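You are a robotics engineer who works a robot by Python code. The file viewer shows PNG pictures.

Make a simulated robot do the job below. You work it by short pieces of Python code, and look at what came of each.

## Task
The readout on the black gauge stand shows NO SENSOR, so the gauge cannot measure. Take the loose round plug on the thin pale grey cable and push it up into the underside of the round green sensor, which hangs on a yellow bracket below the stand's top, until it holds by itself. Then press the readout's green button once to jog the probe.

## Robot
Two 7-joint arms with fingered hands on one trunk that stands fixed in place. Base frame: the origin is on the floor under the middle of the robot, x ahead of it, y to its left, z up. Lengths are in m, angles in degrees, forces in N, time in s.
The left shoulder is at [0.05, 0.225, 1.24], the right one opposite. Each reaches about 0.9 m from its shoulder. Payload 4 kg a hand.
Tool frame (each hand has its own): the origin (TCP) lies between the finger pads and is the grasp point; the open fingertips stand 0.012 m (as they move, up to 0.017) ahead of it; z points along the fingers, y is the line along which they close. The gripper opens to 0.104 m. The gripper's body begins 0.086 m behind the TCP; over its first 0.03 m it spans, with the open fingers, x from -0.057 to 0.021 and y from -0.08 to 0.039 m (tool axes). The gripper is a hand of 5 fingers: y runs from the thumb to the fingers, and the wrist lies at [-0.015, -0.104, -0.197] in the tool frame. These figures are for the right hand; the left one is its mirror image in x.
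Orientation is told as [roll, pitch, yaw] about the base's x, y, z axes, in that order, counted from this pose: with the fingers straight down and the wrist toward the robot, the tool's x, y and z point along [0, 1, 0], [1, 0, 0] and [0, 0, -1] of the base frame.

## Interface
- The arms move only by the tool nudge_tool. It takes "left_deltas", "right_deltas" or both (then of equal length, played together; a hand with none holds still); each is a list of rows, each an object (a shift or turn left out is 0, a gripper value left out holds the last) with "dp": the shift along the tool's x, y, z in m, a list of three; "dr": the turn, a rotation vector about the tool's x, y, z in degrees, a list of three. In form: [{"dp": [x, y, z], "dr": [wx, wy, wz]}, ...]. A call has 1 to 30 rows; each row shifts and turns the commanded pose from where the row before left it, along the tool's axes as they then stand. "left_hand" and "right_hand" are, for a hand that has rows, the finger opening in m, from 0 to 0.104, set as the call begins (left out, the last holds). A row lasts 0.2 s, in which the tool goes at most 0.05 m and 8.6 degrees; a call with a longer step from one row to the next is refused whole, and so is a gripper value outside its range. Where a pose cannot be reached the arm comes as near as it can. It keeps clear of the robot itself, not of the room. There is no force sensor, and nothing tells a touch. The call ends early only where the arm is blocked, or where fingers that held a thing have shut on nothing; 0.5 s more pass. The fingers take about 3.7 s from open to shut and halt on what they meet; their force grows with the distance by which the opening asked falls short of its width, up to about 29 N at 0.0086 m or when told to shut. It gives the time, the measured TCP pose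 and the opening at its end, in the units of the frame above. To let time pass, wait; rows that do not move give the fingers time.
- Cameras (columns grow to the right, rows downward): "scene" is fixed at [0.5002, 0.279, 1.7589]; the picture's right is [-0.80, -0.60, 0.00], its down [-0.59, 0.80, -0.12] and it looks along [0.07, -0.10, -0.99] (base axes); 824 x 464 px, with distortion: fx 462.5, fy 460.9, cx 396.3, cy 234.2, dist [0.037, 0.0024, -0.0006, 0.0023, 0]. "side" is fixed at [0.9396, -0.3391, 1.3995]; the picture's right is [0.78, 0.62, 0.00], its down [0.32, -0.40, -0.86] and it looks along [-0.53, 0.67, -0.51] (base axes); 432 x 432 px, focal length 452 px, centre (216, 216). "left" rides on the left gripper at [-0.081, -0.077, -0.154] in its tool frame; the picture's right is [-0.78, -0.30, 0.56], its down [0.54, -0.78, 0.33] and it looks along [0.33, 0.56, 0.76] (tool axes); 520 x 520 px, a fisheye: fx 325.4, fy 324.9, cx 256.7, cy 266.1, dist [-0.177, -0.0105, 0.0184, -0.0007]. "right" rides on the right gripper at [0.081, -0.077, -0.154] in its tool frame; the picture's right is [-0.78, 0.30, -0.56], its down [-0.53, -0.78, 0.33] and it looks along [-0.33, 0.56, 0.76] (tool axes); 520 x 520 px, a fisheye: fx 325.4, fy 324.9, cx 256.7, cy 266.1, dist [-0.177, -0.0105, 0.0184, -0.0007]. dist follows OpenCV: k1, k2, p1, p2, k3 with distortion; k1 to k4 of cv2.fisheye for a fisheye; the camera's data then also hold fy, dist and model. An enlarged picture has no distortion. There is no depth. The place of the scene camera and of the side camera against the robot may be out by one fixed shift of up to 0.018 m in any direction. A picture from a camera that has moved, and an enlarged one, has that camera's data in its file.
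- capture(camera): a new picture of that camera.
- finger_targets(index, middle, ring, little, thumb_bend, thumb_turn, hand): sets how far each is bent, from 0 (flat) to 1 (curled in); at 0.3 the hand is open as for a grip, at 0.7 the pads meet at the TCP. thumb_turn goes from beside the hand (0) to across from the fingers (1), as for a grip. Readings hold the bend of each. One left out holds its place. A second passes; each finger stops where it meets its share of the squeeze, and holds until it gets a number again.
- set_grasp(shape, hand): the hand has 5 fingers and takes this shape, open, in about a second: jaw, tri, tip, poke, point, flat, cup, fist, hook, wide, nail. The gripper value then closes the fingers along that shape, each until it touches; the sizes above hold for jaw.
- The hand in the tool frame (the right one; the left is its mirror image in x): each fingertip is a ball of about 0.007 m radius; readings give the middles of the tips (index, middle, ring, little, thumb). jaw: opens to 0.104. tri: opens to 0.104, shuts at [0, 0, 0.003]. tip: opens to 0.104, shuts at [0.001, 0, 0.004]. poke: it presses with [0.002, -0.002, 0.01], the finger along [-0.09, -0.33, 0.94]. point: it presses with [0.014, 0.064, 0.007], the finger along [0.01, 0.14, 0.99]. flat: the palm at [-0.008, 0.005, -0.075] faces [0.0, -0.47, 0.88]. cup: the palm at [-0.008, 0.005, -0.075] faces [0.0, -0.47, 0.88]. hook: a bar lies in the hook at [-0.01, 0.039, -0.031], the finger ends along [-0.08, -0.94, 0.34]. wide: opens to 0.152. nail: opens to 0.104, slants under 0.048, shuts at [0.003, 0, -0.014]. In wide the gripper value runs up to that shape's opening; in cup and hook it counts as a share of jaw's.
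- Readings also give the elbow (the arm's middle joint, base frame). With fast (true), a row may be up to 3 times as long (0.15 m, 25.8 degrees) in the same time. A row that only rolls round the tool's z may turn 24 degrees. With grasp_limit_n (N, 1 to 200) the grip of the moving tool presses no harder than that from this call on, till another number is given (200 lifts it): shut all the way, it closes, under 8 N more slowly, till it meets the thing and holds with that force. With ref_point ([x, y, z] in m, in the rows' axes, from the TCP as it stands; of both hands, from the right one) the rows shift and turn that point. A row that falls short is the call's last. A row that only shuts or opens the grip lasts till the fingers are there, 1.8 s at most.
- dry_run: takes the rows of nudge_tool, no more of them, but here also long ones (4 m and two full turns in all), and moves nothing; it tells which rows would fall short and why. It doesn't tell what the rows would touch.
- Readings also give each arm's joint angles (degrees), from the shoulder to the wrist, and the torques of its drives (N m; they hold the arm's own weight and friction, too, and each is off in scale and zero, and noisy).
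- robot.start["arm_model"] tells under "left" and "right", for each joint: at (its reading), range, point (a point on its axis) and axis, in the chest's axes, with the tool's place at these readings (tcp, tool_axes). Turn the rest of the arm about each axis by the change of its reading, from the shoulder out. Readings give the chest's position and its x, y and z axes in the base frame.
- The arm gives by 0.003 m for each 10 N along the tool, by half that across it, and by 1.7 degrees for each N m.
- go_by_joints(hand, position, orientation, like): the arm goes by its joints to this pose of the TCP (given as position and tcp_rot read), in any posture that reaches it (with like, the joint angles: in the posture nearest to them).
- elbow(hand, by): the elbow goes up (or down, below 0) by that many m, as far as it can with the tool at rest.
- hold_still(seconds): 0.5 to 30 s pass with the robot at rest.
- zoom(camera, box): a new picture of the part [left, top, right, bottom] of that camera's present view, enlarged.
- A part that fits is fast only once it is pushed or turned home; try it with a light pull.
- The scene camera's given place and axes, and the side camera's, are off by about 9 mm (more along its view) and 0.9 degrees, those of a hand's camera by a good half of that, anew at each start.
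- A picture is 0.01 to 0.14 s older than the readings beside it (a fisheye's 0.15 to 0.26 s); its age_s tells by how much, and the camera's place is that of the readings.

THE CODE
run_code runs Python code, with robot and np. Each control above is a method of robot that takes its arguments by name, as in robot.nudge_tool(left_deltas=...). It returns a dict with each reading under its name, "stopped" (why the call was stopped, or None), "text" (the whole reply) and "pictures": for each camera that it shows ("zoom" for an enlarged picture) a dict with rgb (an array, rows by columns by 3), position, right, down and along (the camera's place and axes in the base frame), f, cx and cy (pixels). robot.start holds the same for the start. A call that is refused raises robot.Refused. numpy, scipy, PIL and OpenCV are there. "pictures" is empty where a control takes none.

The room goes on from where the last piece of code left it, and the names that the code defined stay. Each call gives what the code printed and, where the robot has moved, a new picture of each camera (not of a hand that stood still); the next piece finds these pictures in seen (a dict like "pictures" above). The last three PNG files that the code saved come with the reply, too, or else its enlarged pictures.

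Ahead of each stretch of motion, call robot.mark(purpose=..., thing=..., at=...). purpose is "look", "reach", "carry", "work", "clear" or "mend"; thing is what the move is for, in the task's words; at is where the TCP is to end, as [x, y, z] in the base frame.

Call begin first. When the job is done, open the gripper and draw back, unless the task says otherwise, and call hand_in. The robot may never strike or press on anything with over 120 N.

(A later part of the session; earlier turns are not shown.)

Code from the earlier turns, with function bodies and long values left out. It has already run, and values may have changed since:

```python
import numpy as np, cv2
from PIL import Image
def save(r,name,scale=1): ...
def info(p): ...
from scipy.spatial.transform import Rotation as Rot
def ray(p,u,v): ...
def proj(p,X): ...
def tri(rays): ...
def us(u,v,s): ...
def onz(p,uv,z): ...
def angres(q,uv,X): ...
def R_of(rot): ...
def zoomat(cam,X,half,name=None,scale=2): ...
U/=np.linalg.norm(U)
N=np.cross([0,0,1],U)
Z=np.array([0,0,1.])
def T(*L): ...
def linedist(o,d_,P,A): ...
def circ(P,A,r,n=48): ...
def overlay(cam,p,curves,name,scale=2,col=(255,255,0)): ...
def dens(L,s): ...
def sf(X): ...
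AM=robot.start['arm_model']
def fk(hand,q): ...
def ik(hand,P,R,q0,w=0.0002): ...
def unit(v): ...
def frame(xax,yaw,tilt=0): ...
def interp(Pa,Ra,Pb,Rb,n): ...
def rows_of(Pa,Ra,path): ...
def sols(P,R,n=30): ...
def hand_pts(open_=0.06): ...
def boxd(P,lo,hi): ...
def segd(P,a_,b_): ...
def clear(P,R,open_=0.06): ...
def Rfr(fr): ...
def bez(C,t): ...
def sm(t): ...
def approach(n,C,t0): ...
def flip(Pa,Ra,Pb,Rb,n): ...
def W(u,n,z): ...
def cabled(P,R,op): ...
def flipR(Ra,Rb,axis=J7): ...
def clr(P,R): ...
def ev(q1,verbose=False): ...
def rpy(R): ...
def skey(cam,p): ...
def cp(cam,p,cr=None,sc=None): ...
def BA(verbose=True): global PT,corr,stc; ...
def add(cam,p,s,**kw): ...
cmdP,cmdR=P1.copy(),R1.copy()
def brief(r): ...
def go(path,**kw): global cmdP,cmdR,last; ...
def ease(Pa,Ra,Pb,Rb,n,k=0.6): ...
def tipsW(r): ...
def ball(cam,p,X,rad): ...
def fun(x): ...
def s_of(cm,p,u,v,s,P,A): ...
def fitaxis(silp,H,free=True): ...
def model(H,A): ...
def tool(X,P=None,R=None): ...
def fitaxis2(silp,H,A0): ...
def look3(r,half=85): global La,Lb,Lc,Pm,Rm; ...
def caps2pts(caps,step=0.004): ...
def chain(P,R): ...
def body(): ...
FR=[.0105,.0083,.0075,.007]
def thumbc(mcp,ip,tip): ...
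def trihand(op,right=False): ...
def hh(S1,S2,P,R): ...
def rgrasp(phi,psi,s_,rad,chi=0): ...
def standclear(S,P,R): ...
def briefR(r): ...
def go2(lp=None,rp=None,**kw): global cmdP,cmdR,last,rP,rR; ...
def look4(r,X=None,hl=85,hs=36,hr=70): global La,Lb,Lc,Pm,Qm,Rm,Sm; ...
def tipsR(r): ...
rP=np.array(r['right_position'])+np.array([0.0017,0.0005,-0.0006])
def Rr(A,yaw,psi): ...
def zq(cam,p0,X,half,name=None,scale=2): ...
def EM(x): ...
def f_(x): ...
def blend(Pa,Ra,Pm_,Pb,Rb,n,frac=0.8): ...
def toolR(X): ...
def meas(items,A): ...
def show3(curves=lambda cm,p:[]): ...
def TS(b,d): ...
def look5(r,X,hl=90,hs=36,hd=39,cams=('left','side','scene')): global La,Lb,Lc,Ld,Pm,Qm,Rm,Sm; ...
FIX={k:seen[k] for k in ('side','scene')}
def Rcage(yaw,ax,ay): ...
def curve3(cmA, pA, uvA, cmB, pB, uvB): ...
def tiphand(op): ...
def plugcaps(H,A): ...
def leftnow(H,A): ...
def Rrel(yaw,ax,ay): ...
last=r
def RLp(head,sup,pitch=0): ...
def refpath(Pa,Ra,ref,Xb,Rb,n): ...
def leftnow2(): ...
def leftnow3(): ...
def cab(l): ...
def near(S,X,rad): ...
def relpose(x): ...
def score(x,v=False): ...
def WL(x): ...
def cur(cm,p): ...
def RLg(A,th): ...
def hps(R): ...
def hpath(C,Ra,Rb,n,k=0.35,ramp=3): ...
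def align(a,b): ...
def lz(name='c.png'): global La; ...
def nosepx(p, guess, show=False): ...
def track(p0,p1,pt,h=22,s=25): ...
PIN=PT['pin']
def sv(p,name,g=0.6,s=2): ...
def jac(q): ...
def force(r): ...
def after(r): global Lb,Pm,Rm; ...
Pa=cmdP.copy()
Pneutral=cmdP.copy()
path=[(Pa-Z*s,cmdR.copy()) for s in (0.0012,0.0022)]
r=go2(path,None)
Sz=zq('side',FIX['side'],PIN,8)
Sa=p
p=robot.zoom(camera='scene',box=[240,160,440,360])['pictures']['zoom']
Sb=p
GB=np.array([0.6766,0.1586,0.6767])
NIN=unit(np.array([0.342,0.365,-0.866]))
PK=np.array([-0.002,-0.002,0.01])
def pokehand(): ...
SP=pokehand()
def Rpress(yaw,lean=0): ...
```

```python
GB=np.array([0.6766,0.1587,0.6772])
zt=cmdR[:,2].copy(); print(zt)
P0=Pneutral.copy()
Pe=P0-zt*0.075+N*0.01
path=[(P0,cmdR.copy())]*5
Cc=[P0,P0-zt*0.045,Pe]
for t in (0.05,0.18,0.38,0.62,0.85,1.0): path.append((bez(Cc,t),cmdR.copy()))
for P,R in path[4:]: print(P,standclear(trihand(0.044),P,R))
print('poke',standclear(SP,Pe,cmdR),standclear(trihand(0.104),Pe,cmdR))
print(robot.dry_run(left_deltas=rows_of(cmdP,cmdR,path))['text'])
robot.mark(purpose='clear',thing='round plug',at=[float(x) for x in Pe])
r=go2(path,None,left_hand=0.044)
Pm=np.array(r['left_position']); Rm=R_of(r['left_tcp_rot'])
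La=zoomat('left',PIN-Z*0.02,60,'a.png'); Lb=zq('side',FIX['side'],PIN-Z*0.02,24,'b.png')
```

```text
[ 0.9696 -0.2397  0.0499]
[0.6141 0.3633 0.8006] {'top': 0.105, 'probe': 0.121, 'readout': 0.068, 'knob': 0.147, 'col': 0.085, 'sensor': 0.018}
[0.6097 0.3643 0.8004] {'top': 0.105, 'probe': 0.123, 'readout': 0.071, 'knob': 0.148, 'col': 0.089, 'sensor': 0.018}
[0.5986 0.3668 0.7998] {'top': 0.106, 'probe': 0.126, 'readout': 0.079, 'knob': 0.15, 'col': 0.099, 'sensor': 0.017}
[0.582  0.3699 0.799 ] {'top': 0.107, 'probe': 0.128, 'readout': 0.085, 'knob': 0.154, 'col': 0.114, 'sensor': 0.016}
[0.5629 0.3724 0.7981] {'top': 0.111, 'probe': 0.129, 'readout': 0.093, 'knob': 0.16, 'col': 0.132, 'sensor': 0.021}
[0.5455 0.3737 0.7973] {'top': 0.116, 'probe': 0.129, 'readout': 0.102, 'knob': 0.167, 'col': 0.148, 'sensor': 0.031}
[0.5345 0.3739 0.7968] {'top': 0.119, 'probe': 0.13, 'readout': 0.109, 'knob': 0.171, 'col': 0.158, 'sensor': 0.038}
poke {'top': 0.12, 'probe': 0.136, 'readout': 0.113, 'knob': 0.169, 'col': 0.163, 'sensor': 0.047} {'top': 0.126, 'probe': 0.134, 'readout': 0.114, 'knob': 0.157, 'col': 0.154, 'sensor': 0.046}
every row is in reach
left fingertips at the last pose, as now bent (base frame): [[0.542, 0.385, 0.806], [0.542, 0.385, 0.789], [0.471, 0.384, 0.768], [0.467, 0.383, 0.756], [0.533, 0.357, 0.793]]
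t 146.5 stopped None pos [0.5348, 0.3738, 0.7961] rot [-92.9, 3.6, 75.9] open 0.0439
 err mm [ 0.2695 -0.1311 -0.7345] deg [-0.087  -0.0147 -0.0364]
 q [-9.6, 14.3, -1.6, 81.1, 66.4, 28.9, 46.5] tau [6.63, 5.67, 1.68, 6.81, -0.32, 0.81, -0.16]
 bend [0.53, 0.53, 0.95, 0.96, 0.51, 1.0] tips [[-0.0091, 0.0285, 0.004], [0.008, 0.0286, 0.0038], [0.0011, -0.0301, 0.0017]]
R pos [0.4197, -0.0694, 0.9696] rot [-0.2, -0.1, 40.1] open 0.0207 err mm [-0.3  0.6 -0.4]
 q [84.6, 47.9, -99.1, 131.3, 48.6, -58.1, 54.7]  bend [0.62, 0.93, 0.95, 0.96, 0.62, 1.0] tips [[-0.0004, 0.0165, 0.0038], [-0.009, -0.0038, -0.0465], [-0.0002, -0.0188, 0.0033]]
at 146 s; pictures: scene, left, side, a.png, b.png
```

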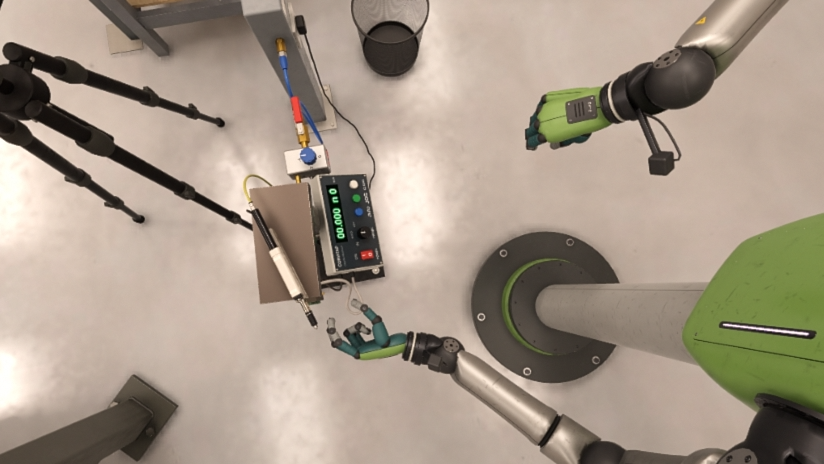

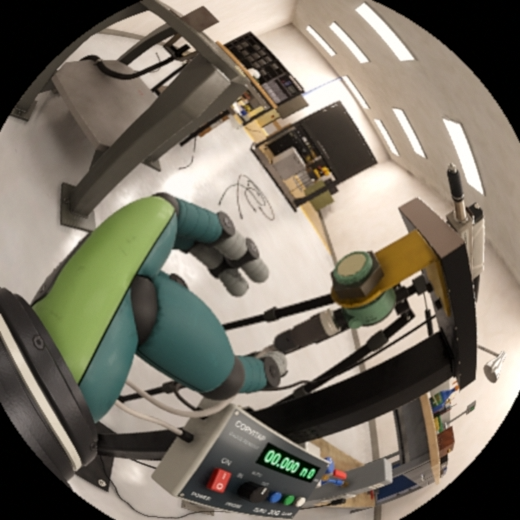

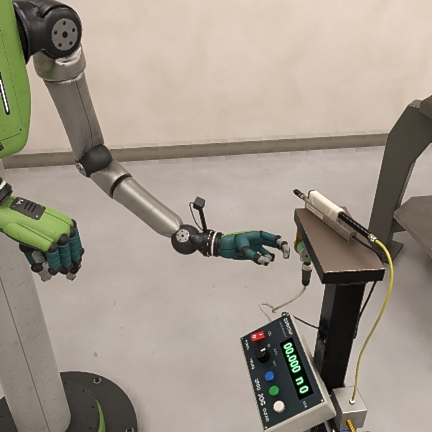

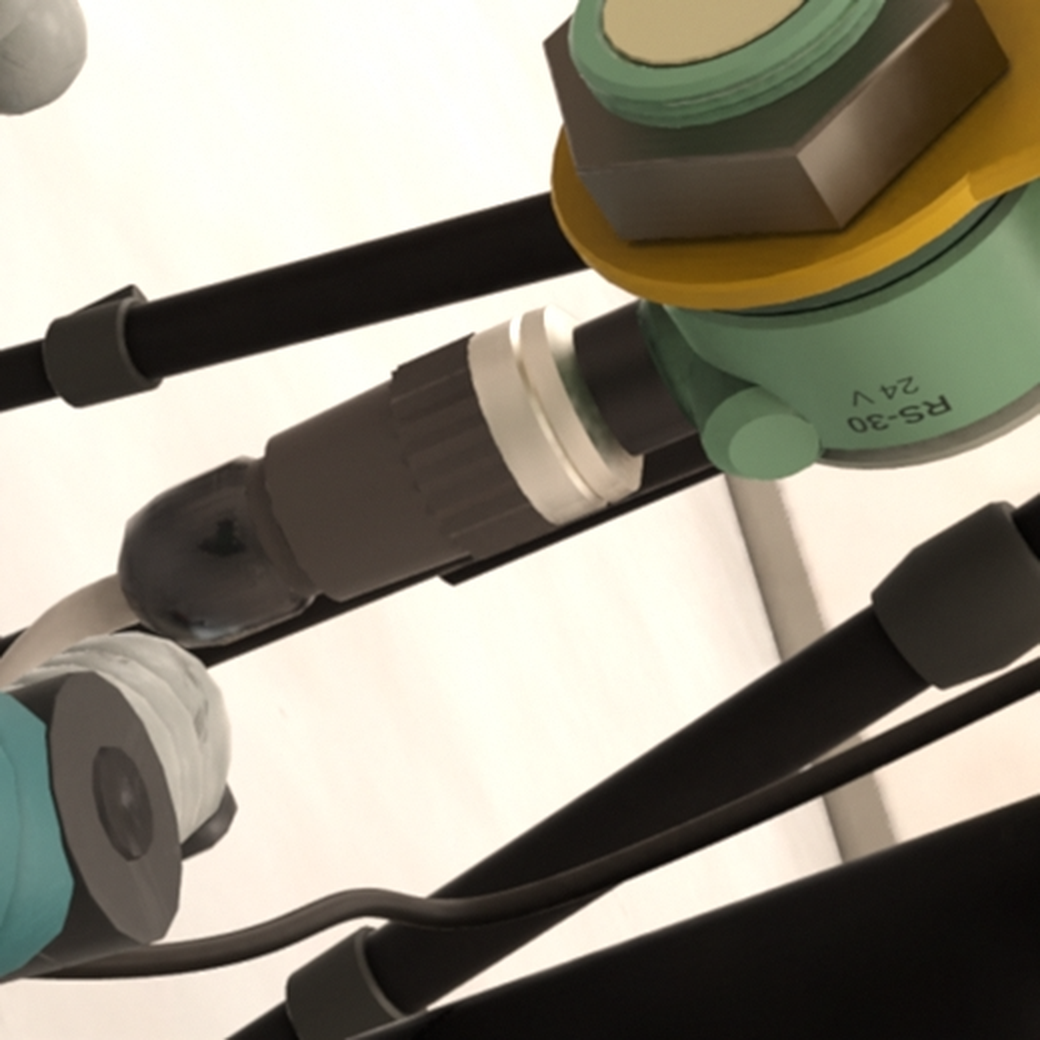

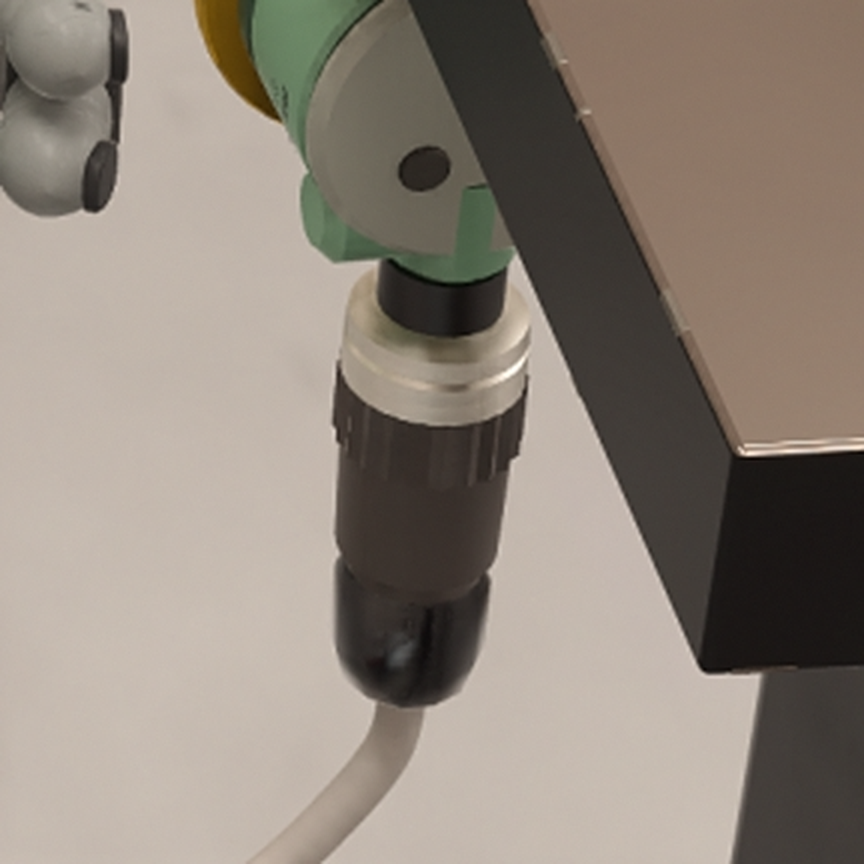

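```python
RB=Rpress(-12,0); PB=GB-RB@PK
Ppre=PB-NIN*0.022
Cc=[cmdP.copy(),np.array([0.50,0.29,0.815]),PB-NIN*0.13+U*0.03,PB-NIN*0.075,Ppre]
n=22; w=np.minimum(1,np.minimum(np.arange(1,n+1)/3,np.arange(n,0,-1)/4)); ts=np.cumsum(w)/w.sum()
wv=Rot.from_matrix(cmdR.T@RB).as_rotvec()
m=20; w=np.minimum(1,np.minimum(np.arange(1,m+1)/2,np.arange(m,0,-1)/3)); tr=np.r_[np.cumsum(w)/w.sum(),np.ones(n-m)]
pathB=[(bez(Cc,t),cmdR@Rot.from_rotvec(wv*s).as_matrix()) for t,s in zip(ts,tr)]
q=np.array(last['left_joint angles'],float)
for (P,R),row in zip(pathB,rows_of(cmdP,cmdR,pathB)):
    q,e=ik('left',P,R,q); Wp=P+SP[:,:3]@R.T
    print(P.round(3),round(np.linalg.norm(row['dp']),3),round(np.linalg.norm(row['dr']),1),q.round(0),round(e,3),standclear(SP,P,R),'minz',round((Wp[:,2]-SP[:,3]).min(),3),'R',round(np.linalg.norm(Wp-rP,axis=1).min(),2))
print(robot.dry_run(left_deltas=rows_of(cmdP,cmdR,pathB+[(PB+NIN*0.012,RB)]))['text'])
Pr0=zq('scene',FIX['scene'],np.array([0.56,0.39,0.953]),40,'a.png',1)
```

```text
[0.532 0.368 0.798] 0.006 3.6 [-11.  14.  -1.  83.  66.  28.  43.] 0.0 {'top': 0.118, 'probe': 0.133, 'readout': 0.113, 'knob': 0.166, 'col': 0.164, 'sensor': 0.049} minz 0.741 R 0.41
[0.53  0.356 0.8  ] 0.013 7.2 [-12.  14.  -1.  85.  64.  25.  37.] 0.0 {'top': 0.116, 'probe': 0.128, 'readout': 0.112, 'knob': 0.161, 'col': 0.161, 'sensor': 0.053} minz 0.75 R 0.4
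[0.529 0.336 0.802] 0.02 7.2 [-13.  12.   0.  88.  63.  21.  30.] 0.0 {'top': 0.111, 'probe': 0.124, 'readout': 0.111, 'knob': 0.152, 'col': 0.153, 'sensor': 0.06} minz 0.759 R 0.38
[0.531 0.315 0.803] 0.021 7.2 [-13.   9.   2.  90.  60.  17.  22.] 0.0 {'top': 0.104, 'probe': 0.12, 'readout': 0.111, 'knob': 0.143, 'col': 0.144, 'sensor': 0.063} minz 0.768 R 0.35
[0.536 0.293 0.803] 0.022 7.2 [-13.   6.   4.  92.  57.  11.  14.] 0.0 {'top': 0.099, 'probe': 0.118, 'readout': 0.111, 'knob': 0.132, 'col': 0.135, 'sensor': 0.068} minz 0.776 R 0.32
[0.543 0.272 0.803] 0.022 7.2 [-12.   1.   6.  93.  53.   6.   7.] 0.0 {'top': 0.095, 'probe': 0.12, 'readout': 0.113, 'knob': 0.122, 'col': 0.127, 'sensor': 0.077} minz 0.78 R 0.3
[0.551 0.251 0.801] 0.022 7.2 [-10.  -3.   8.  94.  48.   1.   2.] 0.0 {'top': 0.095, 'probe': 0.125, 'readout': 0.115, 'knob': 0.113, 'col': 0.121, 'sensor': 0.085} minz 0.776 R 0.27
[0.561 0.232 0.798] 0.022 7.2 [-8. -7. 10. 94. 41. -4. -3.] 0.0 {'top': 0.1, 'probe': 0.131, 'readout': 0.116, 'knob': 0.103, 'col': 0.117, 'sensor': 0.09} minz 0.771 R 0.25
[0.572 0.213 0.794] 0.021 7.2 [ -6. -10.  11.  94.  35.  -8.  -7.] 0.0 {'top': 0.103, 'probe': 0.136, 'readout': 0.116, 'knob': 0.095, 'col': 0.113, 'sensor': 0.093} minz 0.766 R 0.22
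[0.583 0.197 0.79 ] 0.02 7.2 [ -4. -13.  12.  93.  28. -12. -11.] 0.0 {'top': 0.106, 'probe': 0.142, 'readout': 0.114, 'knob': 0.088, 'col': 0.109, 'sensor': 0.095} minz 0.761 R 0.2
[0.594 0.182 0.784] 0.019 7.2 [ -1. -16.  13.  91.  22. -15. -14.] 0.0 {'top': 0.108, 'probe': 0.146, 'readout': 0.111, 'knob': 0.084, 'col': 0.106, 'sensor': 0.099} minz 0.756 R 0.19
[0.605 0.17  0.778] 0.018 7.2 [  2. -18.  13.  89.  15. -17. -17.] 0.0 {'top': 0.108, 'probe': 0.152, 'readout': 0.106, 'knob': 0.081, 'col': 0.102, 'sensor': 0.107} minz 0.75 R 0.18
[0.615 0.16  0.771] 0.016 7.2 [  4. -20.  14.  87.   9. -19. -20.] 0.0 {'top': 0.107, 'probe': 0.161, 'readout': 0.1, 'knob': 0.077, 'col': 0.101, 'sensor': 0.118} minz 0.744 R 0.17
[0.625 0.152 0.764] 0.015 7.2 [  7. -21.  15.  84.   3. -21. -23.] 0.0 {'top': 0.108, 'probe': 0.173, 'readout': 0.093, 'knob': 0.072, 'col': 0.1, 'sensor': 0.13} minz 0.738 R 0.17
[0.634 0.146 0.756] 0.013 7.2 [ 10. -22.  15.  81.  -3. -22. -25.] 0.0 {'top': 0.109, 'probe': 0.185, 'readout': 0.085, 'knob': 0.067, 'col': 0.099, 'sensor': 0.142} minz 0.731 R 0.17
[0.642 0.142 0.748] 0.012 7.2 [ 12. -23.  16.  78. -10. -23. -27.] 0.0 {'top': 0.11, 'probe': 0.197, 'readout': 0.076, 'knob': 0.062, 'col': 0.097, 'sensor': 0.155} minz 0.725 R 0.17
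[0.65  0.141 0.739] 0.012 7.2 [ 15. -23.  17.  74. -16. -24. -28.] 0.0 {'top': 0.113, 'probe': 0.207, 'readout': 0.066, 'knob': 0.056, 'col': 0.095, 'sensor': 0.167} minz 0.719 R 0.18
[0.656 0.141 0.73 ] 0.011 7.2 [ 17. -23.  17.  71. -23. -24. -28.] 0.0 {'top': 0.118, 'probe': 0.216, 'readout': 0.055, 'knob': 0.05, 'col': 0.092, 'sensor': 0.176} minz 0.713 R 0.19
[0.661 0.143 0.72 ] 0.011 4.8 [ 19. -23.  18.  67. -28. -24. -29.] 0.0 {'top': 0.122, 'probe': 0.221, 'readout': 0.045, 'knob': 0.043, 'col': 0.089, 'sensor': 0.181} minz 0.706 R 0.2
[0.665 0.145 0.713] 0.008 2.4 [ 21. -22.  18.  64. -30. -23. -29.] 0.0 {'top': 0.126, 'probe': 0.223, 'readout': 0.037, 'knob': 0.039, 'col': 0.086, 'sensor': 0.182} minz 0.7 R 0.21
[0.667 0.147 0.709] 0.005 0.0 [ 21. -22.  19.  63. -31. -22. -28.] 0.0 {'top': 0.128, 'probe': 0.222, 'readout': 0.031, 'knob': 0.036, 'col': 0.083, 'sensor': 0.181} minz 0.695 R 0.22
[0.668 0.148 0.706] 0.003 0.0 [ 22. -22.  19.  62. -31. -22. -28.] 0.0 {'top': 0.129, 'probe': 0.222, 'readout': 0.028, 'knob': 0.034, 'col': 0.082, 'sensor': 0.18} minz 0.693 R 0.22
every row is in reach
left fingertips at the last pose, as now bent (base frame): [[0.706, 0.145, 0.675], [0.709, 0.16, 0.683], [0.659, 0.164, 0.733], [0.658, 0.172, 0.744], [0.653, 0.171, 0.668]]
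at 146 s; pictures: scene, side, a.png
```

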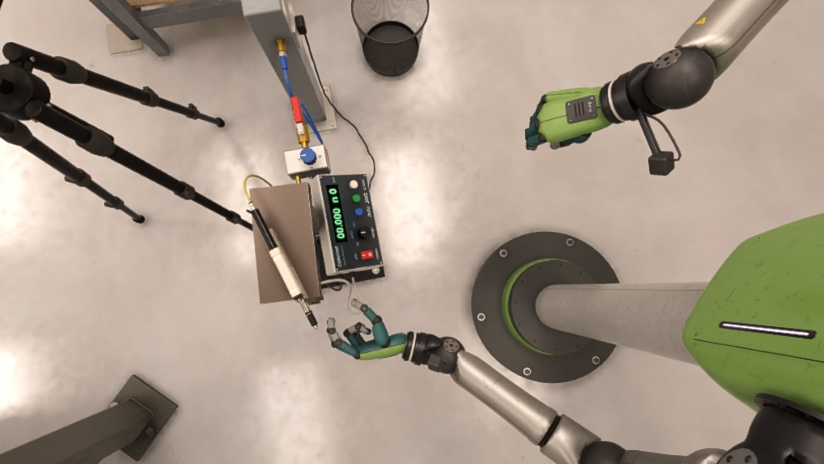

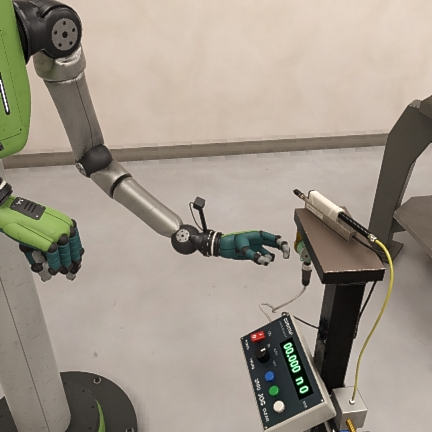

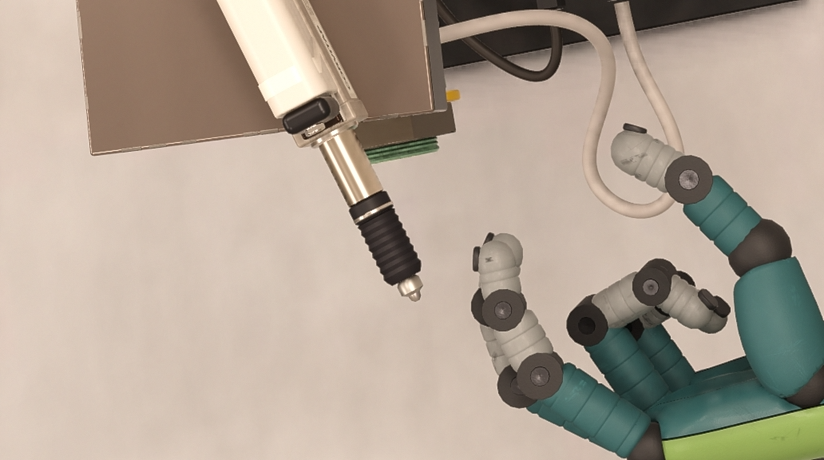

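```python
robot.mark(purpose='reach',thing="readout's green button",at=[float(x) for x in Ppre])
r=robot.set_grasp(shape='poke',hand='left'); brief(r); print(r['left_fingertips'])
r=go2(pathB,None); print(r['left_fingertips'])
look5(r,GB-NIN*0.01,hl=80,hs=36,hd=45)
```

```text
t 148.1 stopped None pos [0.5345, 0.3737, 0.7959] rot [-93.0, 3.6, 75.9] open 0.0001
 err mm [-0.0305 -0.2311 -0.9345] deg [-0.1113 -0.1115 -0.0301]
 q [-9.7, 14.3, -1.7, 81.1, 66.3, 29.0, 46.6] tau [5.98, 5.16, 1.56, 6.97, -0.24, 0.71, -0.15]
 bend [0.7, 0.92, 0.92, 0.93, 1.0, 0.93] tips [[-0.0012, 0.003, 0.0042], [0.0092, -0.0041, -0.0446], [-0.0106, -0.0019, -0.0389]]
[[-0.0012, 0.003, 0.0042], [0.0092, -0.0041, -0.0446], [0.0249, -0.0068, -0.0513], [0.0391, -0.0089, -0.0569], [-0.0106, -0.0019, -0.0389]]
t 153.7 stopped None pos [0.6677, 0.1477, 0.7062] rot [27.3, -13.6, -19.0] open 0.0001
 err mm [-0.1716 -0.4486 -0.06  ] deg [ 0.1184 -0.2464 -0.1874]
 q [25.6, 7.6, -35.0, 61.9, -27.1, -38.7, 28.2] tau [16.1, -1.0, 2.27, 6.63, -0.28, 0.49, -0.03]
 bend [0.71, 0.93, 0.95, 0.96, 1.0, 1.0] tips [[-0.0012, 0.0005, 0.0028], [0.0095, -0.004, -0.0468], [-0.0056, -0.0031, -0.041]]
R pos [0.4197, -0.0694, 0.9697] rot [-0.2, 0.0, 40.2] open 0.0207 err mm [-0.3  0.6 -0.3]
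 q [84.6, 47.9, -99.1, 131.3, 48.6, -58.1, 54.7]  bend [0.62, 0.93, 0.95, 0.96, 0.62, 1.0] tips [[-0.0004, 0.0165, 0.0038], [-0.009, -0.0038, -0.0465], [-0.0002, -0.0188, 0.0033]]
[[-0.0012, 0.0005, 0.0028], [0.0095, -0.004, -0.0468], [0.0245, -0.0073, -0.0554], [0.0379, -0.0089, -0.0612], [-0.0056, -0.0031, -0.041]]
at 154 s; pictures: scene, left, side, a.png, b.png, c.png
```

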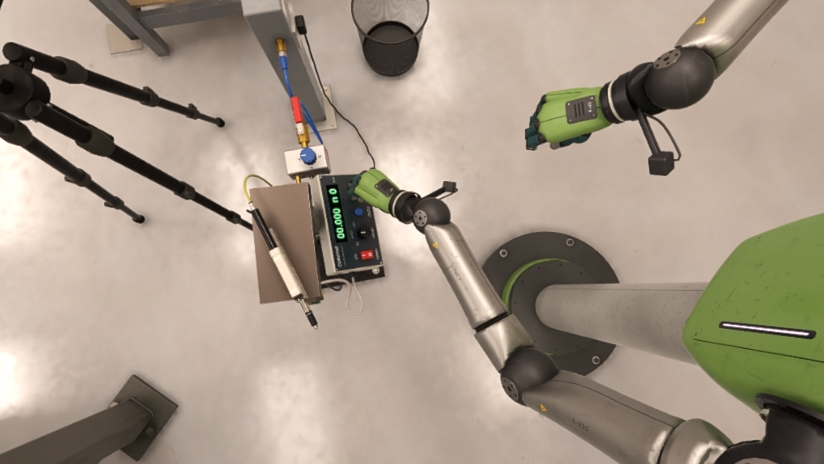

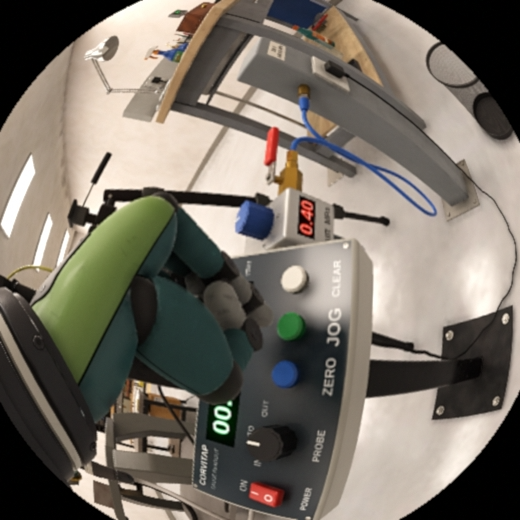

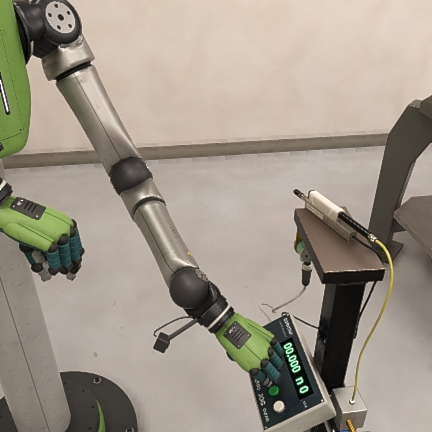

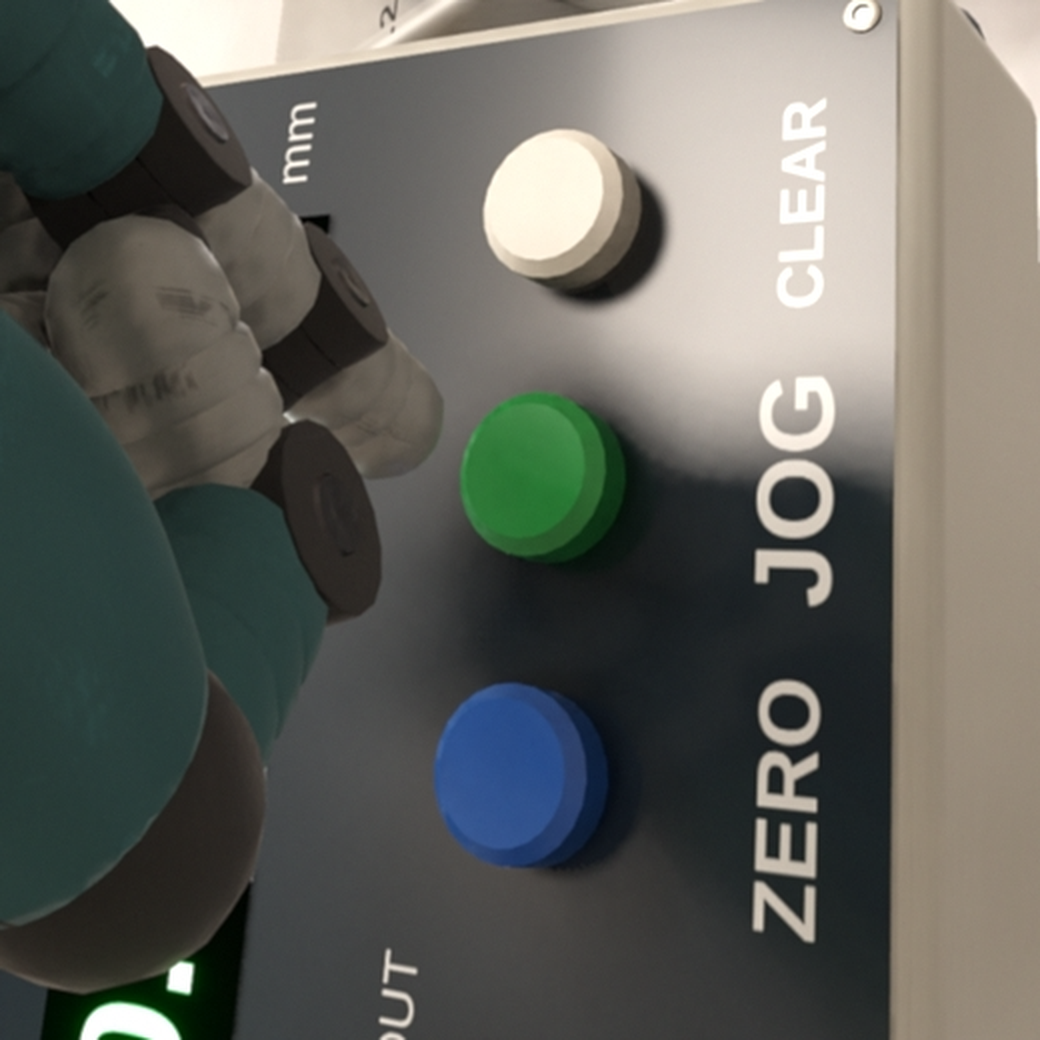

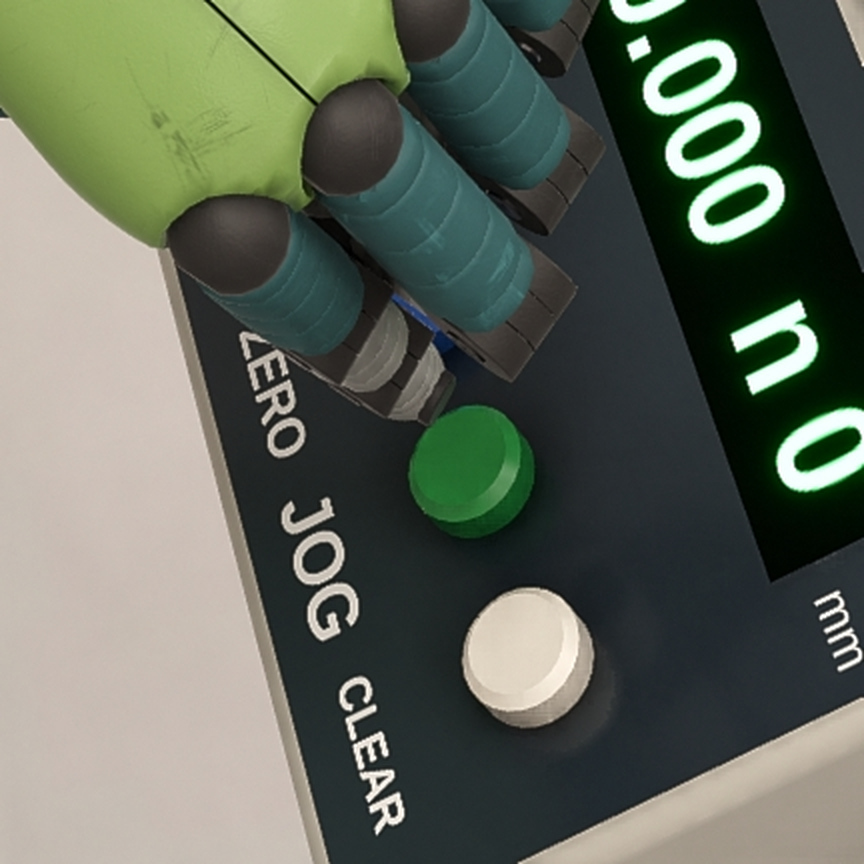

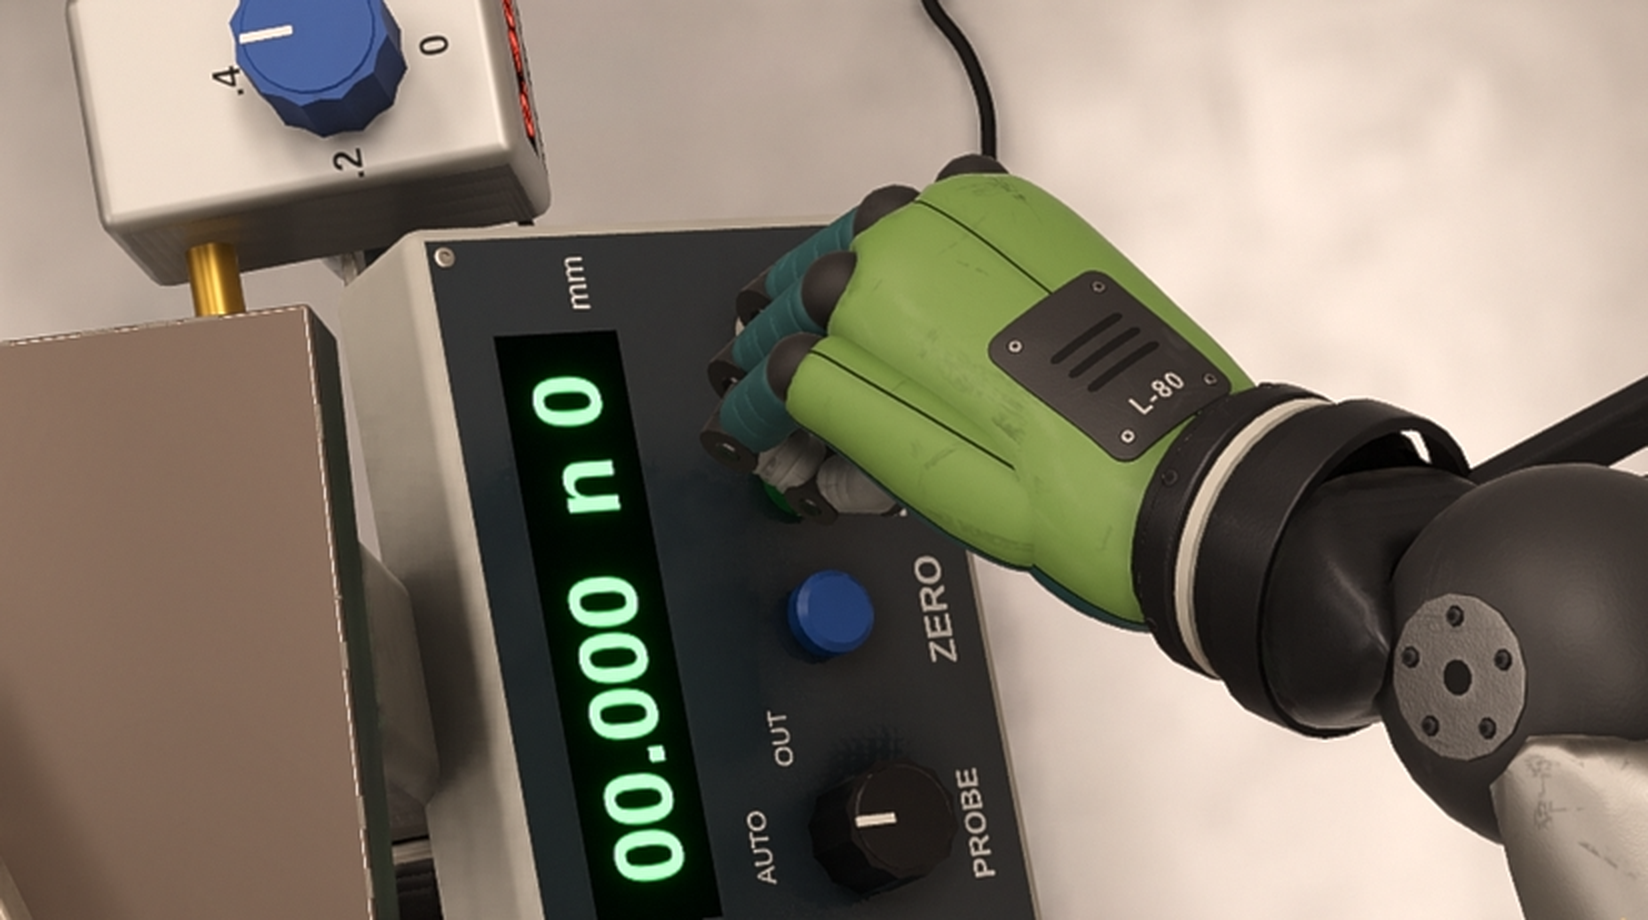

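```python
G,e=T(('left',La,524,471,2),('side',Lb,460,459,2)); print(G,e,tool(G))
F,e=T(('left',La,380,413,2),('side',Lb,411,380,2)); print(F,e,tool(F), Rm.T@(G-F))
tip=Pm+Rm@np.array(last['left_fingertips'][0])
cur=[circ(G,NIN,0.0075),circ(G+NIN*0.002,NIN,0.0095),circ(G+NIN*0.007,NIN,0.0095),np.array([tip,tip+Rm[:,2]*0.03])]
overlay('left',La,cur+[ball('left',La,tip,0.007)],'a.png'); overlay('side',Lb,cur+[ball('side',Lb,tip,0.007)],'b.png')
```

```text
[0.6764 0.1577 0.6784] [0. 0.] [-0.002  -0.0018  0.0307]
[0.671  0.1498 0.7014] [0.0006 0.0006] [0.0003 0.0012 0.0061] [-0.0024 -0.0029  0.0246]
at 154 s; pictures: a.png, b.png
```

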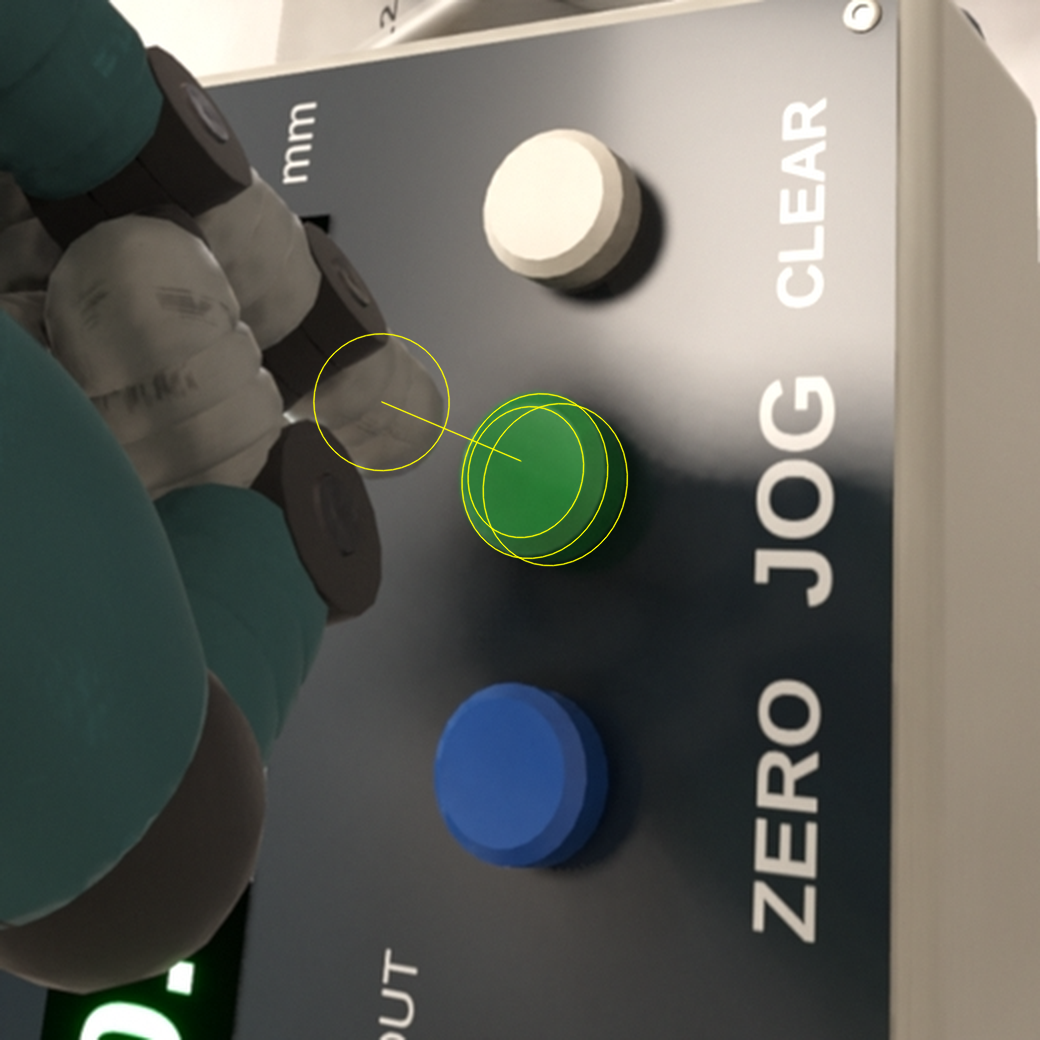

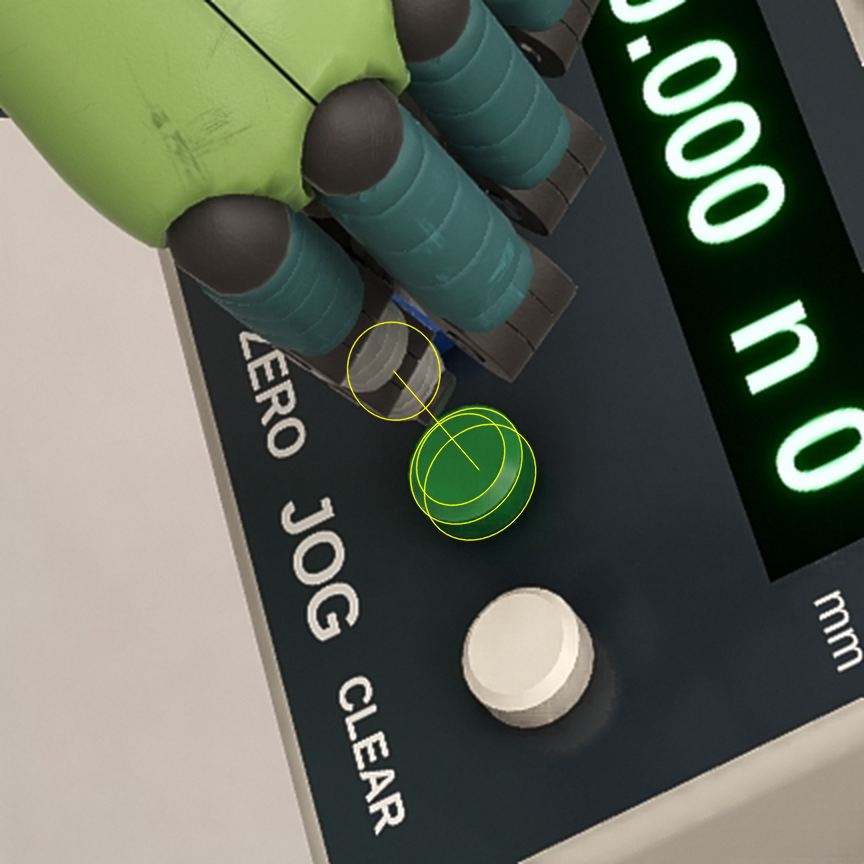

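```python
tau0=np.array(last['left_joint torques'])
Pa=cmdP.copy(); lat=cmdR@np.array([-0.0008,-0.002,0]); zt=cmdR[:,2].copy()
path=[(Pa+lat*min(1,s/0.015)+zt*s,cmdR.copy()) for s in (0.005,0.012,0.018,0.022,0.0255,0.028)]
robot.mark(purpose='work',thing="readout's green button",at=[float(x) for x in path[-1][0]])
r=go2(path,None); rpz=r
Fz=force(r); print('F',Fz,Fz@zt)
Lp=robot.zoom(camera='left',box=[215,260,335,380])['pictures']['zoom']
Pb=cmdP.copy()
path=[(Pb-zt*s,cmdR.copy()) for s in (0.006,0.016,0.028,0.035)]
robot.mark(purpose='clear',thing="readout's green button",at=[float(x) for x in path[-1][0]])
r=go2(path,None)
sv(Lp,'a.png',0.8,1)
Lb=zq('side',FIX['side'],GB+U*0.03-N*0.02,50,'b.png',1)
Pr1=zq('scene',FIX['scene'],np.array([0.56,0.39,0.953]),40,'c.png',1)
```

```text
t 155.3 stopped None pos [0.6771, 0.155, 0.6876] rot [27.1, -14.1, -19.1] open 0.0001
 err mm [ 1.6442 -3.2923  6.4044] deg [-0.228  -0.6563 -0.3341]
 q [27.0, 6.3, -34.2, 55.1, -30.4, -33.6, 31.6] tau [10.78, 1.7, 1.59, 2.41, 0.32, -0.15, -0.08]
 bend [0.72, 0.93, 0.95, 0.96, 1.0, 1.0] tips [[-0.0035, -0.0026, 0.0023], [0.0095, -0.004, -0.0468], [-0.0059, -0.0041, -0.0411]]
R pos [0.42, -0.0709, 0.9704] rot [-0.2, -0.1, 40.2] open 0.0207 err mm [ 0.  -0.9  0.4]
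 q [84.6, 47.9, -99.1, 131.3, 48.6, -58.1, 54.7]  bend [0.62, 0.93, 0.95, 0.96, 0.62, 1.0] tips [[-0.0004, 0.0165, 0.0038], [-0.009, -0.0038, -0.0465], [-0.0002, -0.0188, 0.0033]]
F [ 0.9686  2.2339 -9.36  ] 9.251716542251257
t 156.6 stopped None pos [0.6633, 0.1445, 0.7101] rot [27.2, -13.7, -18.9] open 0.0001
 err mm [-0.1866 -1.0182 -1.4034] deg [-0.0057 -0.3095 -0.1107]
 q [24.8, 7.5, -34.6, 63.8, -26.9, -39.8, 27.4] tau [15.71, -0.93, 1.83, 6.63, -0.37, 0.46, 0.01]
 bend [0.71, 0.93, 0.95, 0.96, 1.0, 1.0] tips [[-0.0017, 0.0015, 0.0028], [0.0095, -0.004, -0.0468], [-0.0059, -0.0037, -0.0408]]
R pos [0.4213, -0.0692, 0.9697] rot [-0.2, 0.0, 40.2] open 0.0207 err mm [ 1.3  0.8 -0.3]
 q [84.6, 47.9, -99.1, 131.3, 48.6, -58.1, 54.7]  bend [0.62, 0.93, 0.95, 0.96, 0.62, 1.0] tips [[-0.0004, 0.0165, 0.0038], [-0.009, -0.0038, -0.0465], [-0.0002, -0.0188, 0.0033]]
at 157 s; pictures: scene, left, side, a.png, b.png, c.png
```

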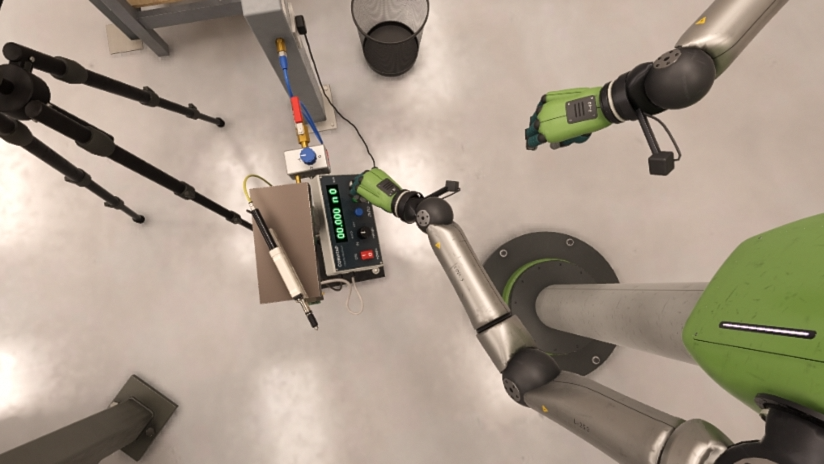

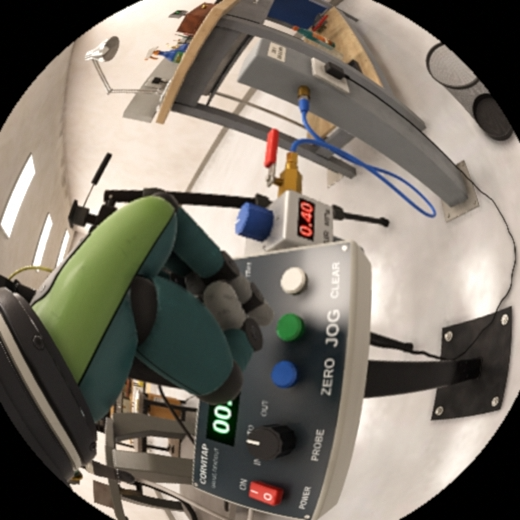

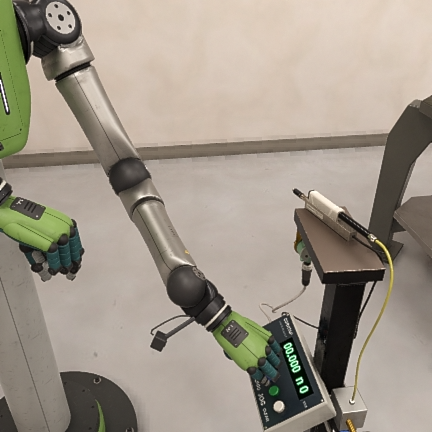

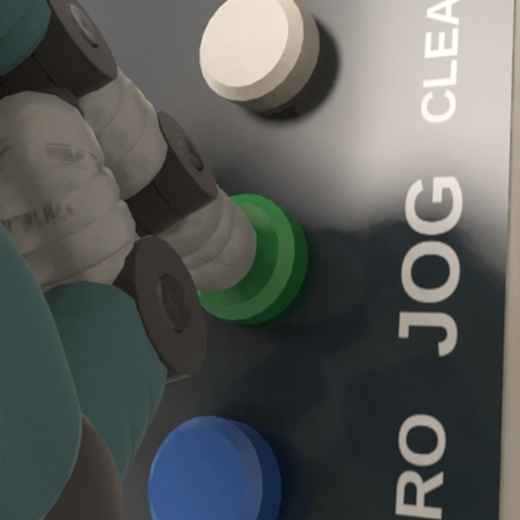

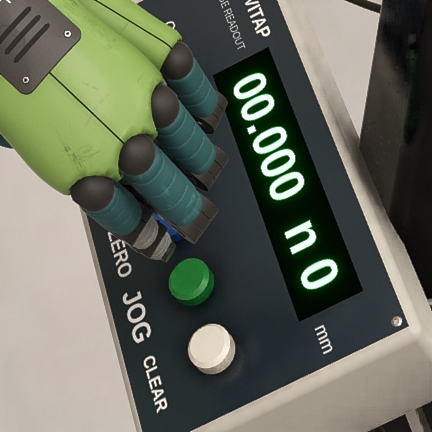

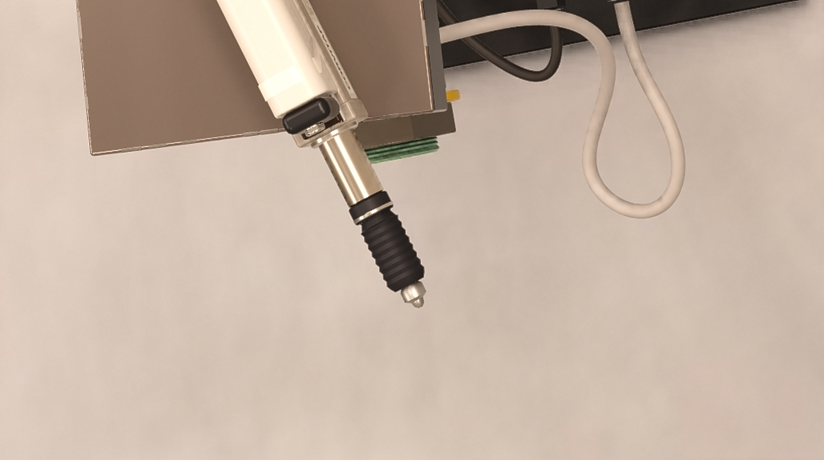

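```python
ims=[];dis=[]
for i in range(4):
    rr=robot.zoom(camera='scene',box=[250,280,388,358]); a=rr['pictures']['zoom']['rgb']
    b=zq('side',FIX['side'],GB+U*0.03-N*0.02,50)['rgb']
    print(rr.get('time'),rr['text'][:80].replace('\n',' | '))
    ims.append(a[:432,200:632]); dis.append(b)
Image.fromarray(np.vstack([np.hstack(ims),np.hstack(dis)])).save('a.png')
Pr2=zq('scene',FIX['scene'],np.array([0.56,0.39,0.953]),40)
Image.fromarray(np.hstack([p['rgb'][150:350,320:480] for p in (Pr0,Pr1,Pr2)])).resize((1440,600),Image.LANCZOS).save('b.png')
print(rpz['pictures'].keys())
```

```text
None 5.89 times; it has an f, cx and cy of its own
None 5.89 times; it has an f, cx and cy of its own
None 5.89 times; it has an f, cx and cy of its own
None 5.89 times; it has an f, cx and cy of its own
dict_keys([])
at 157 s; pictures: a.png, b.png
```

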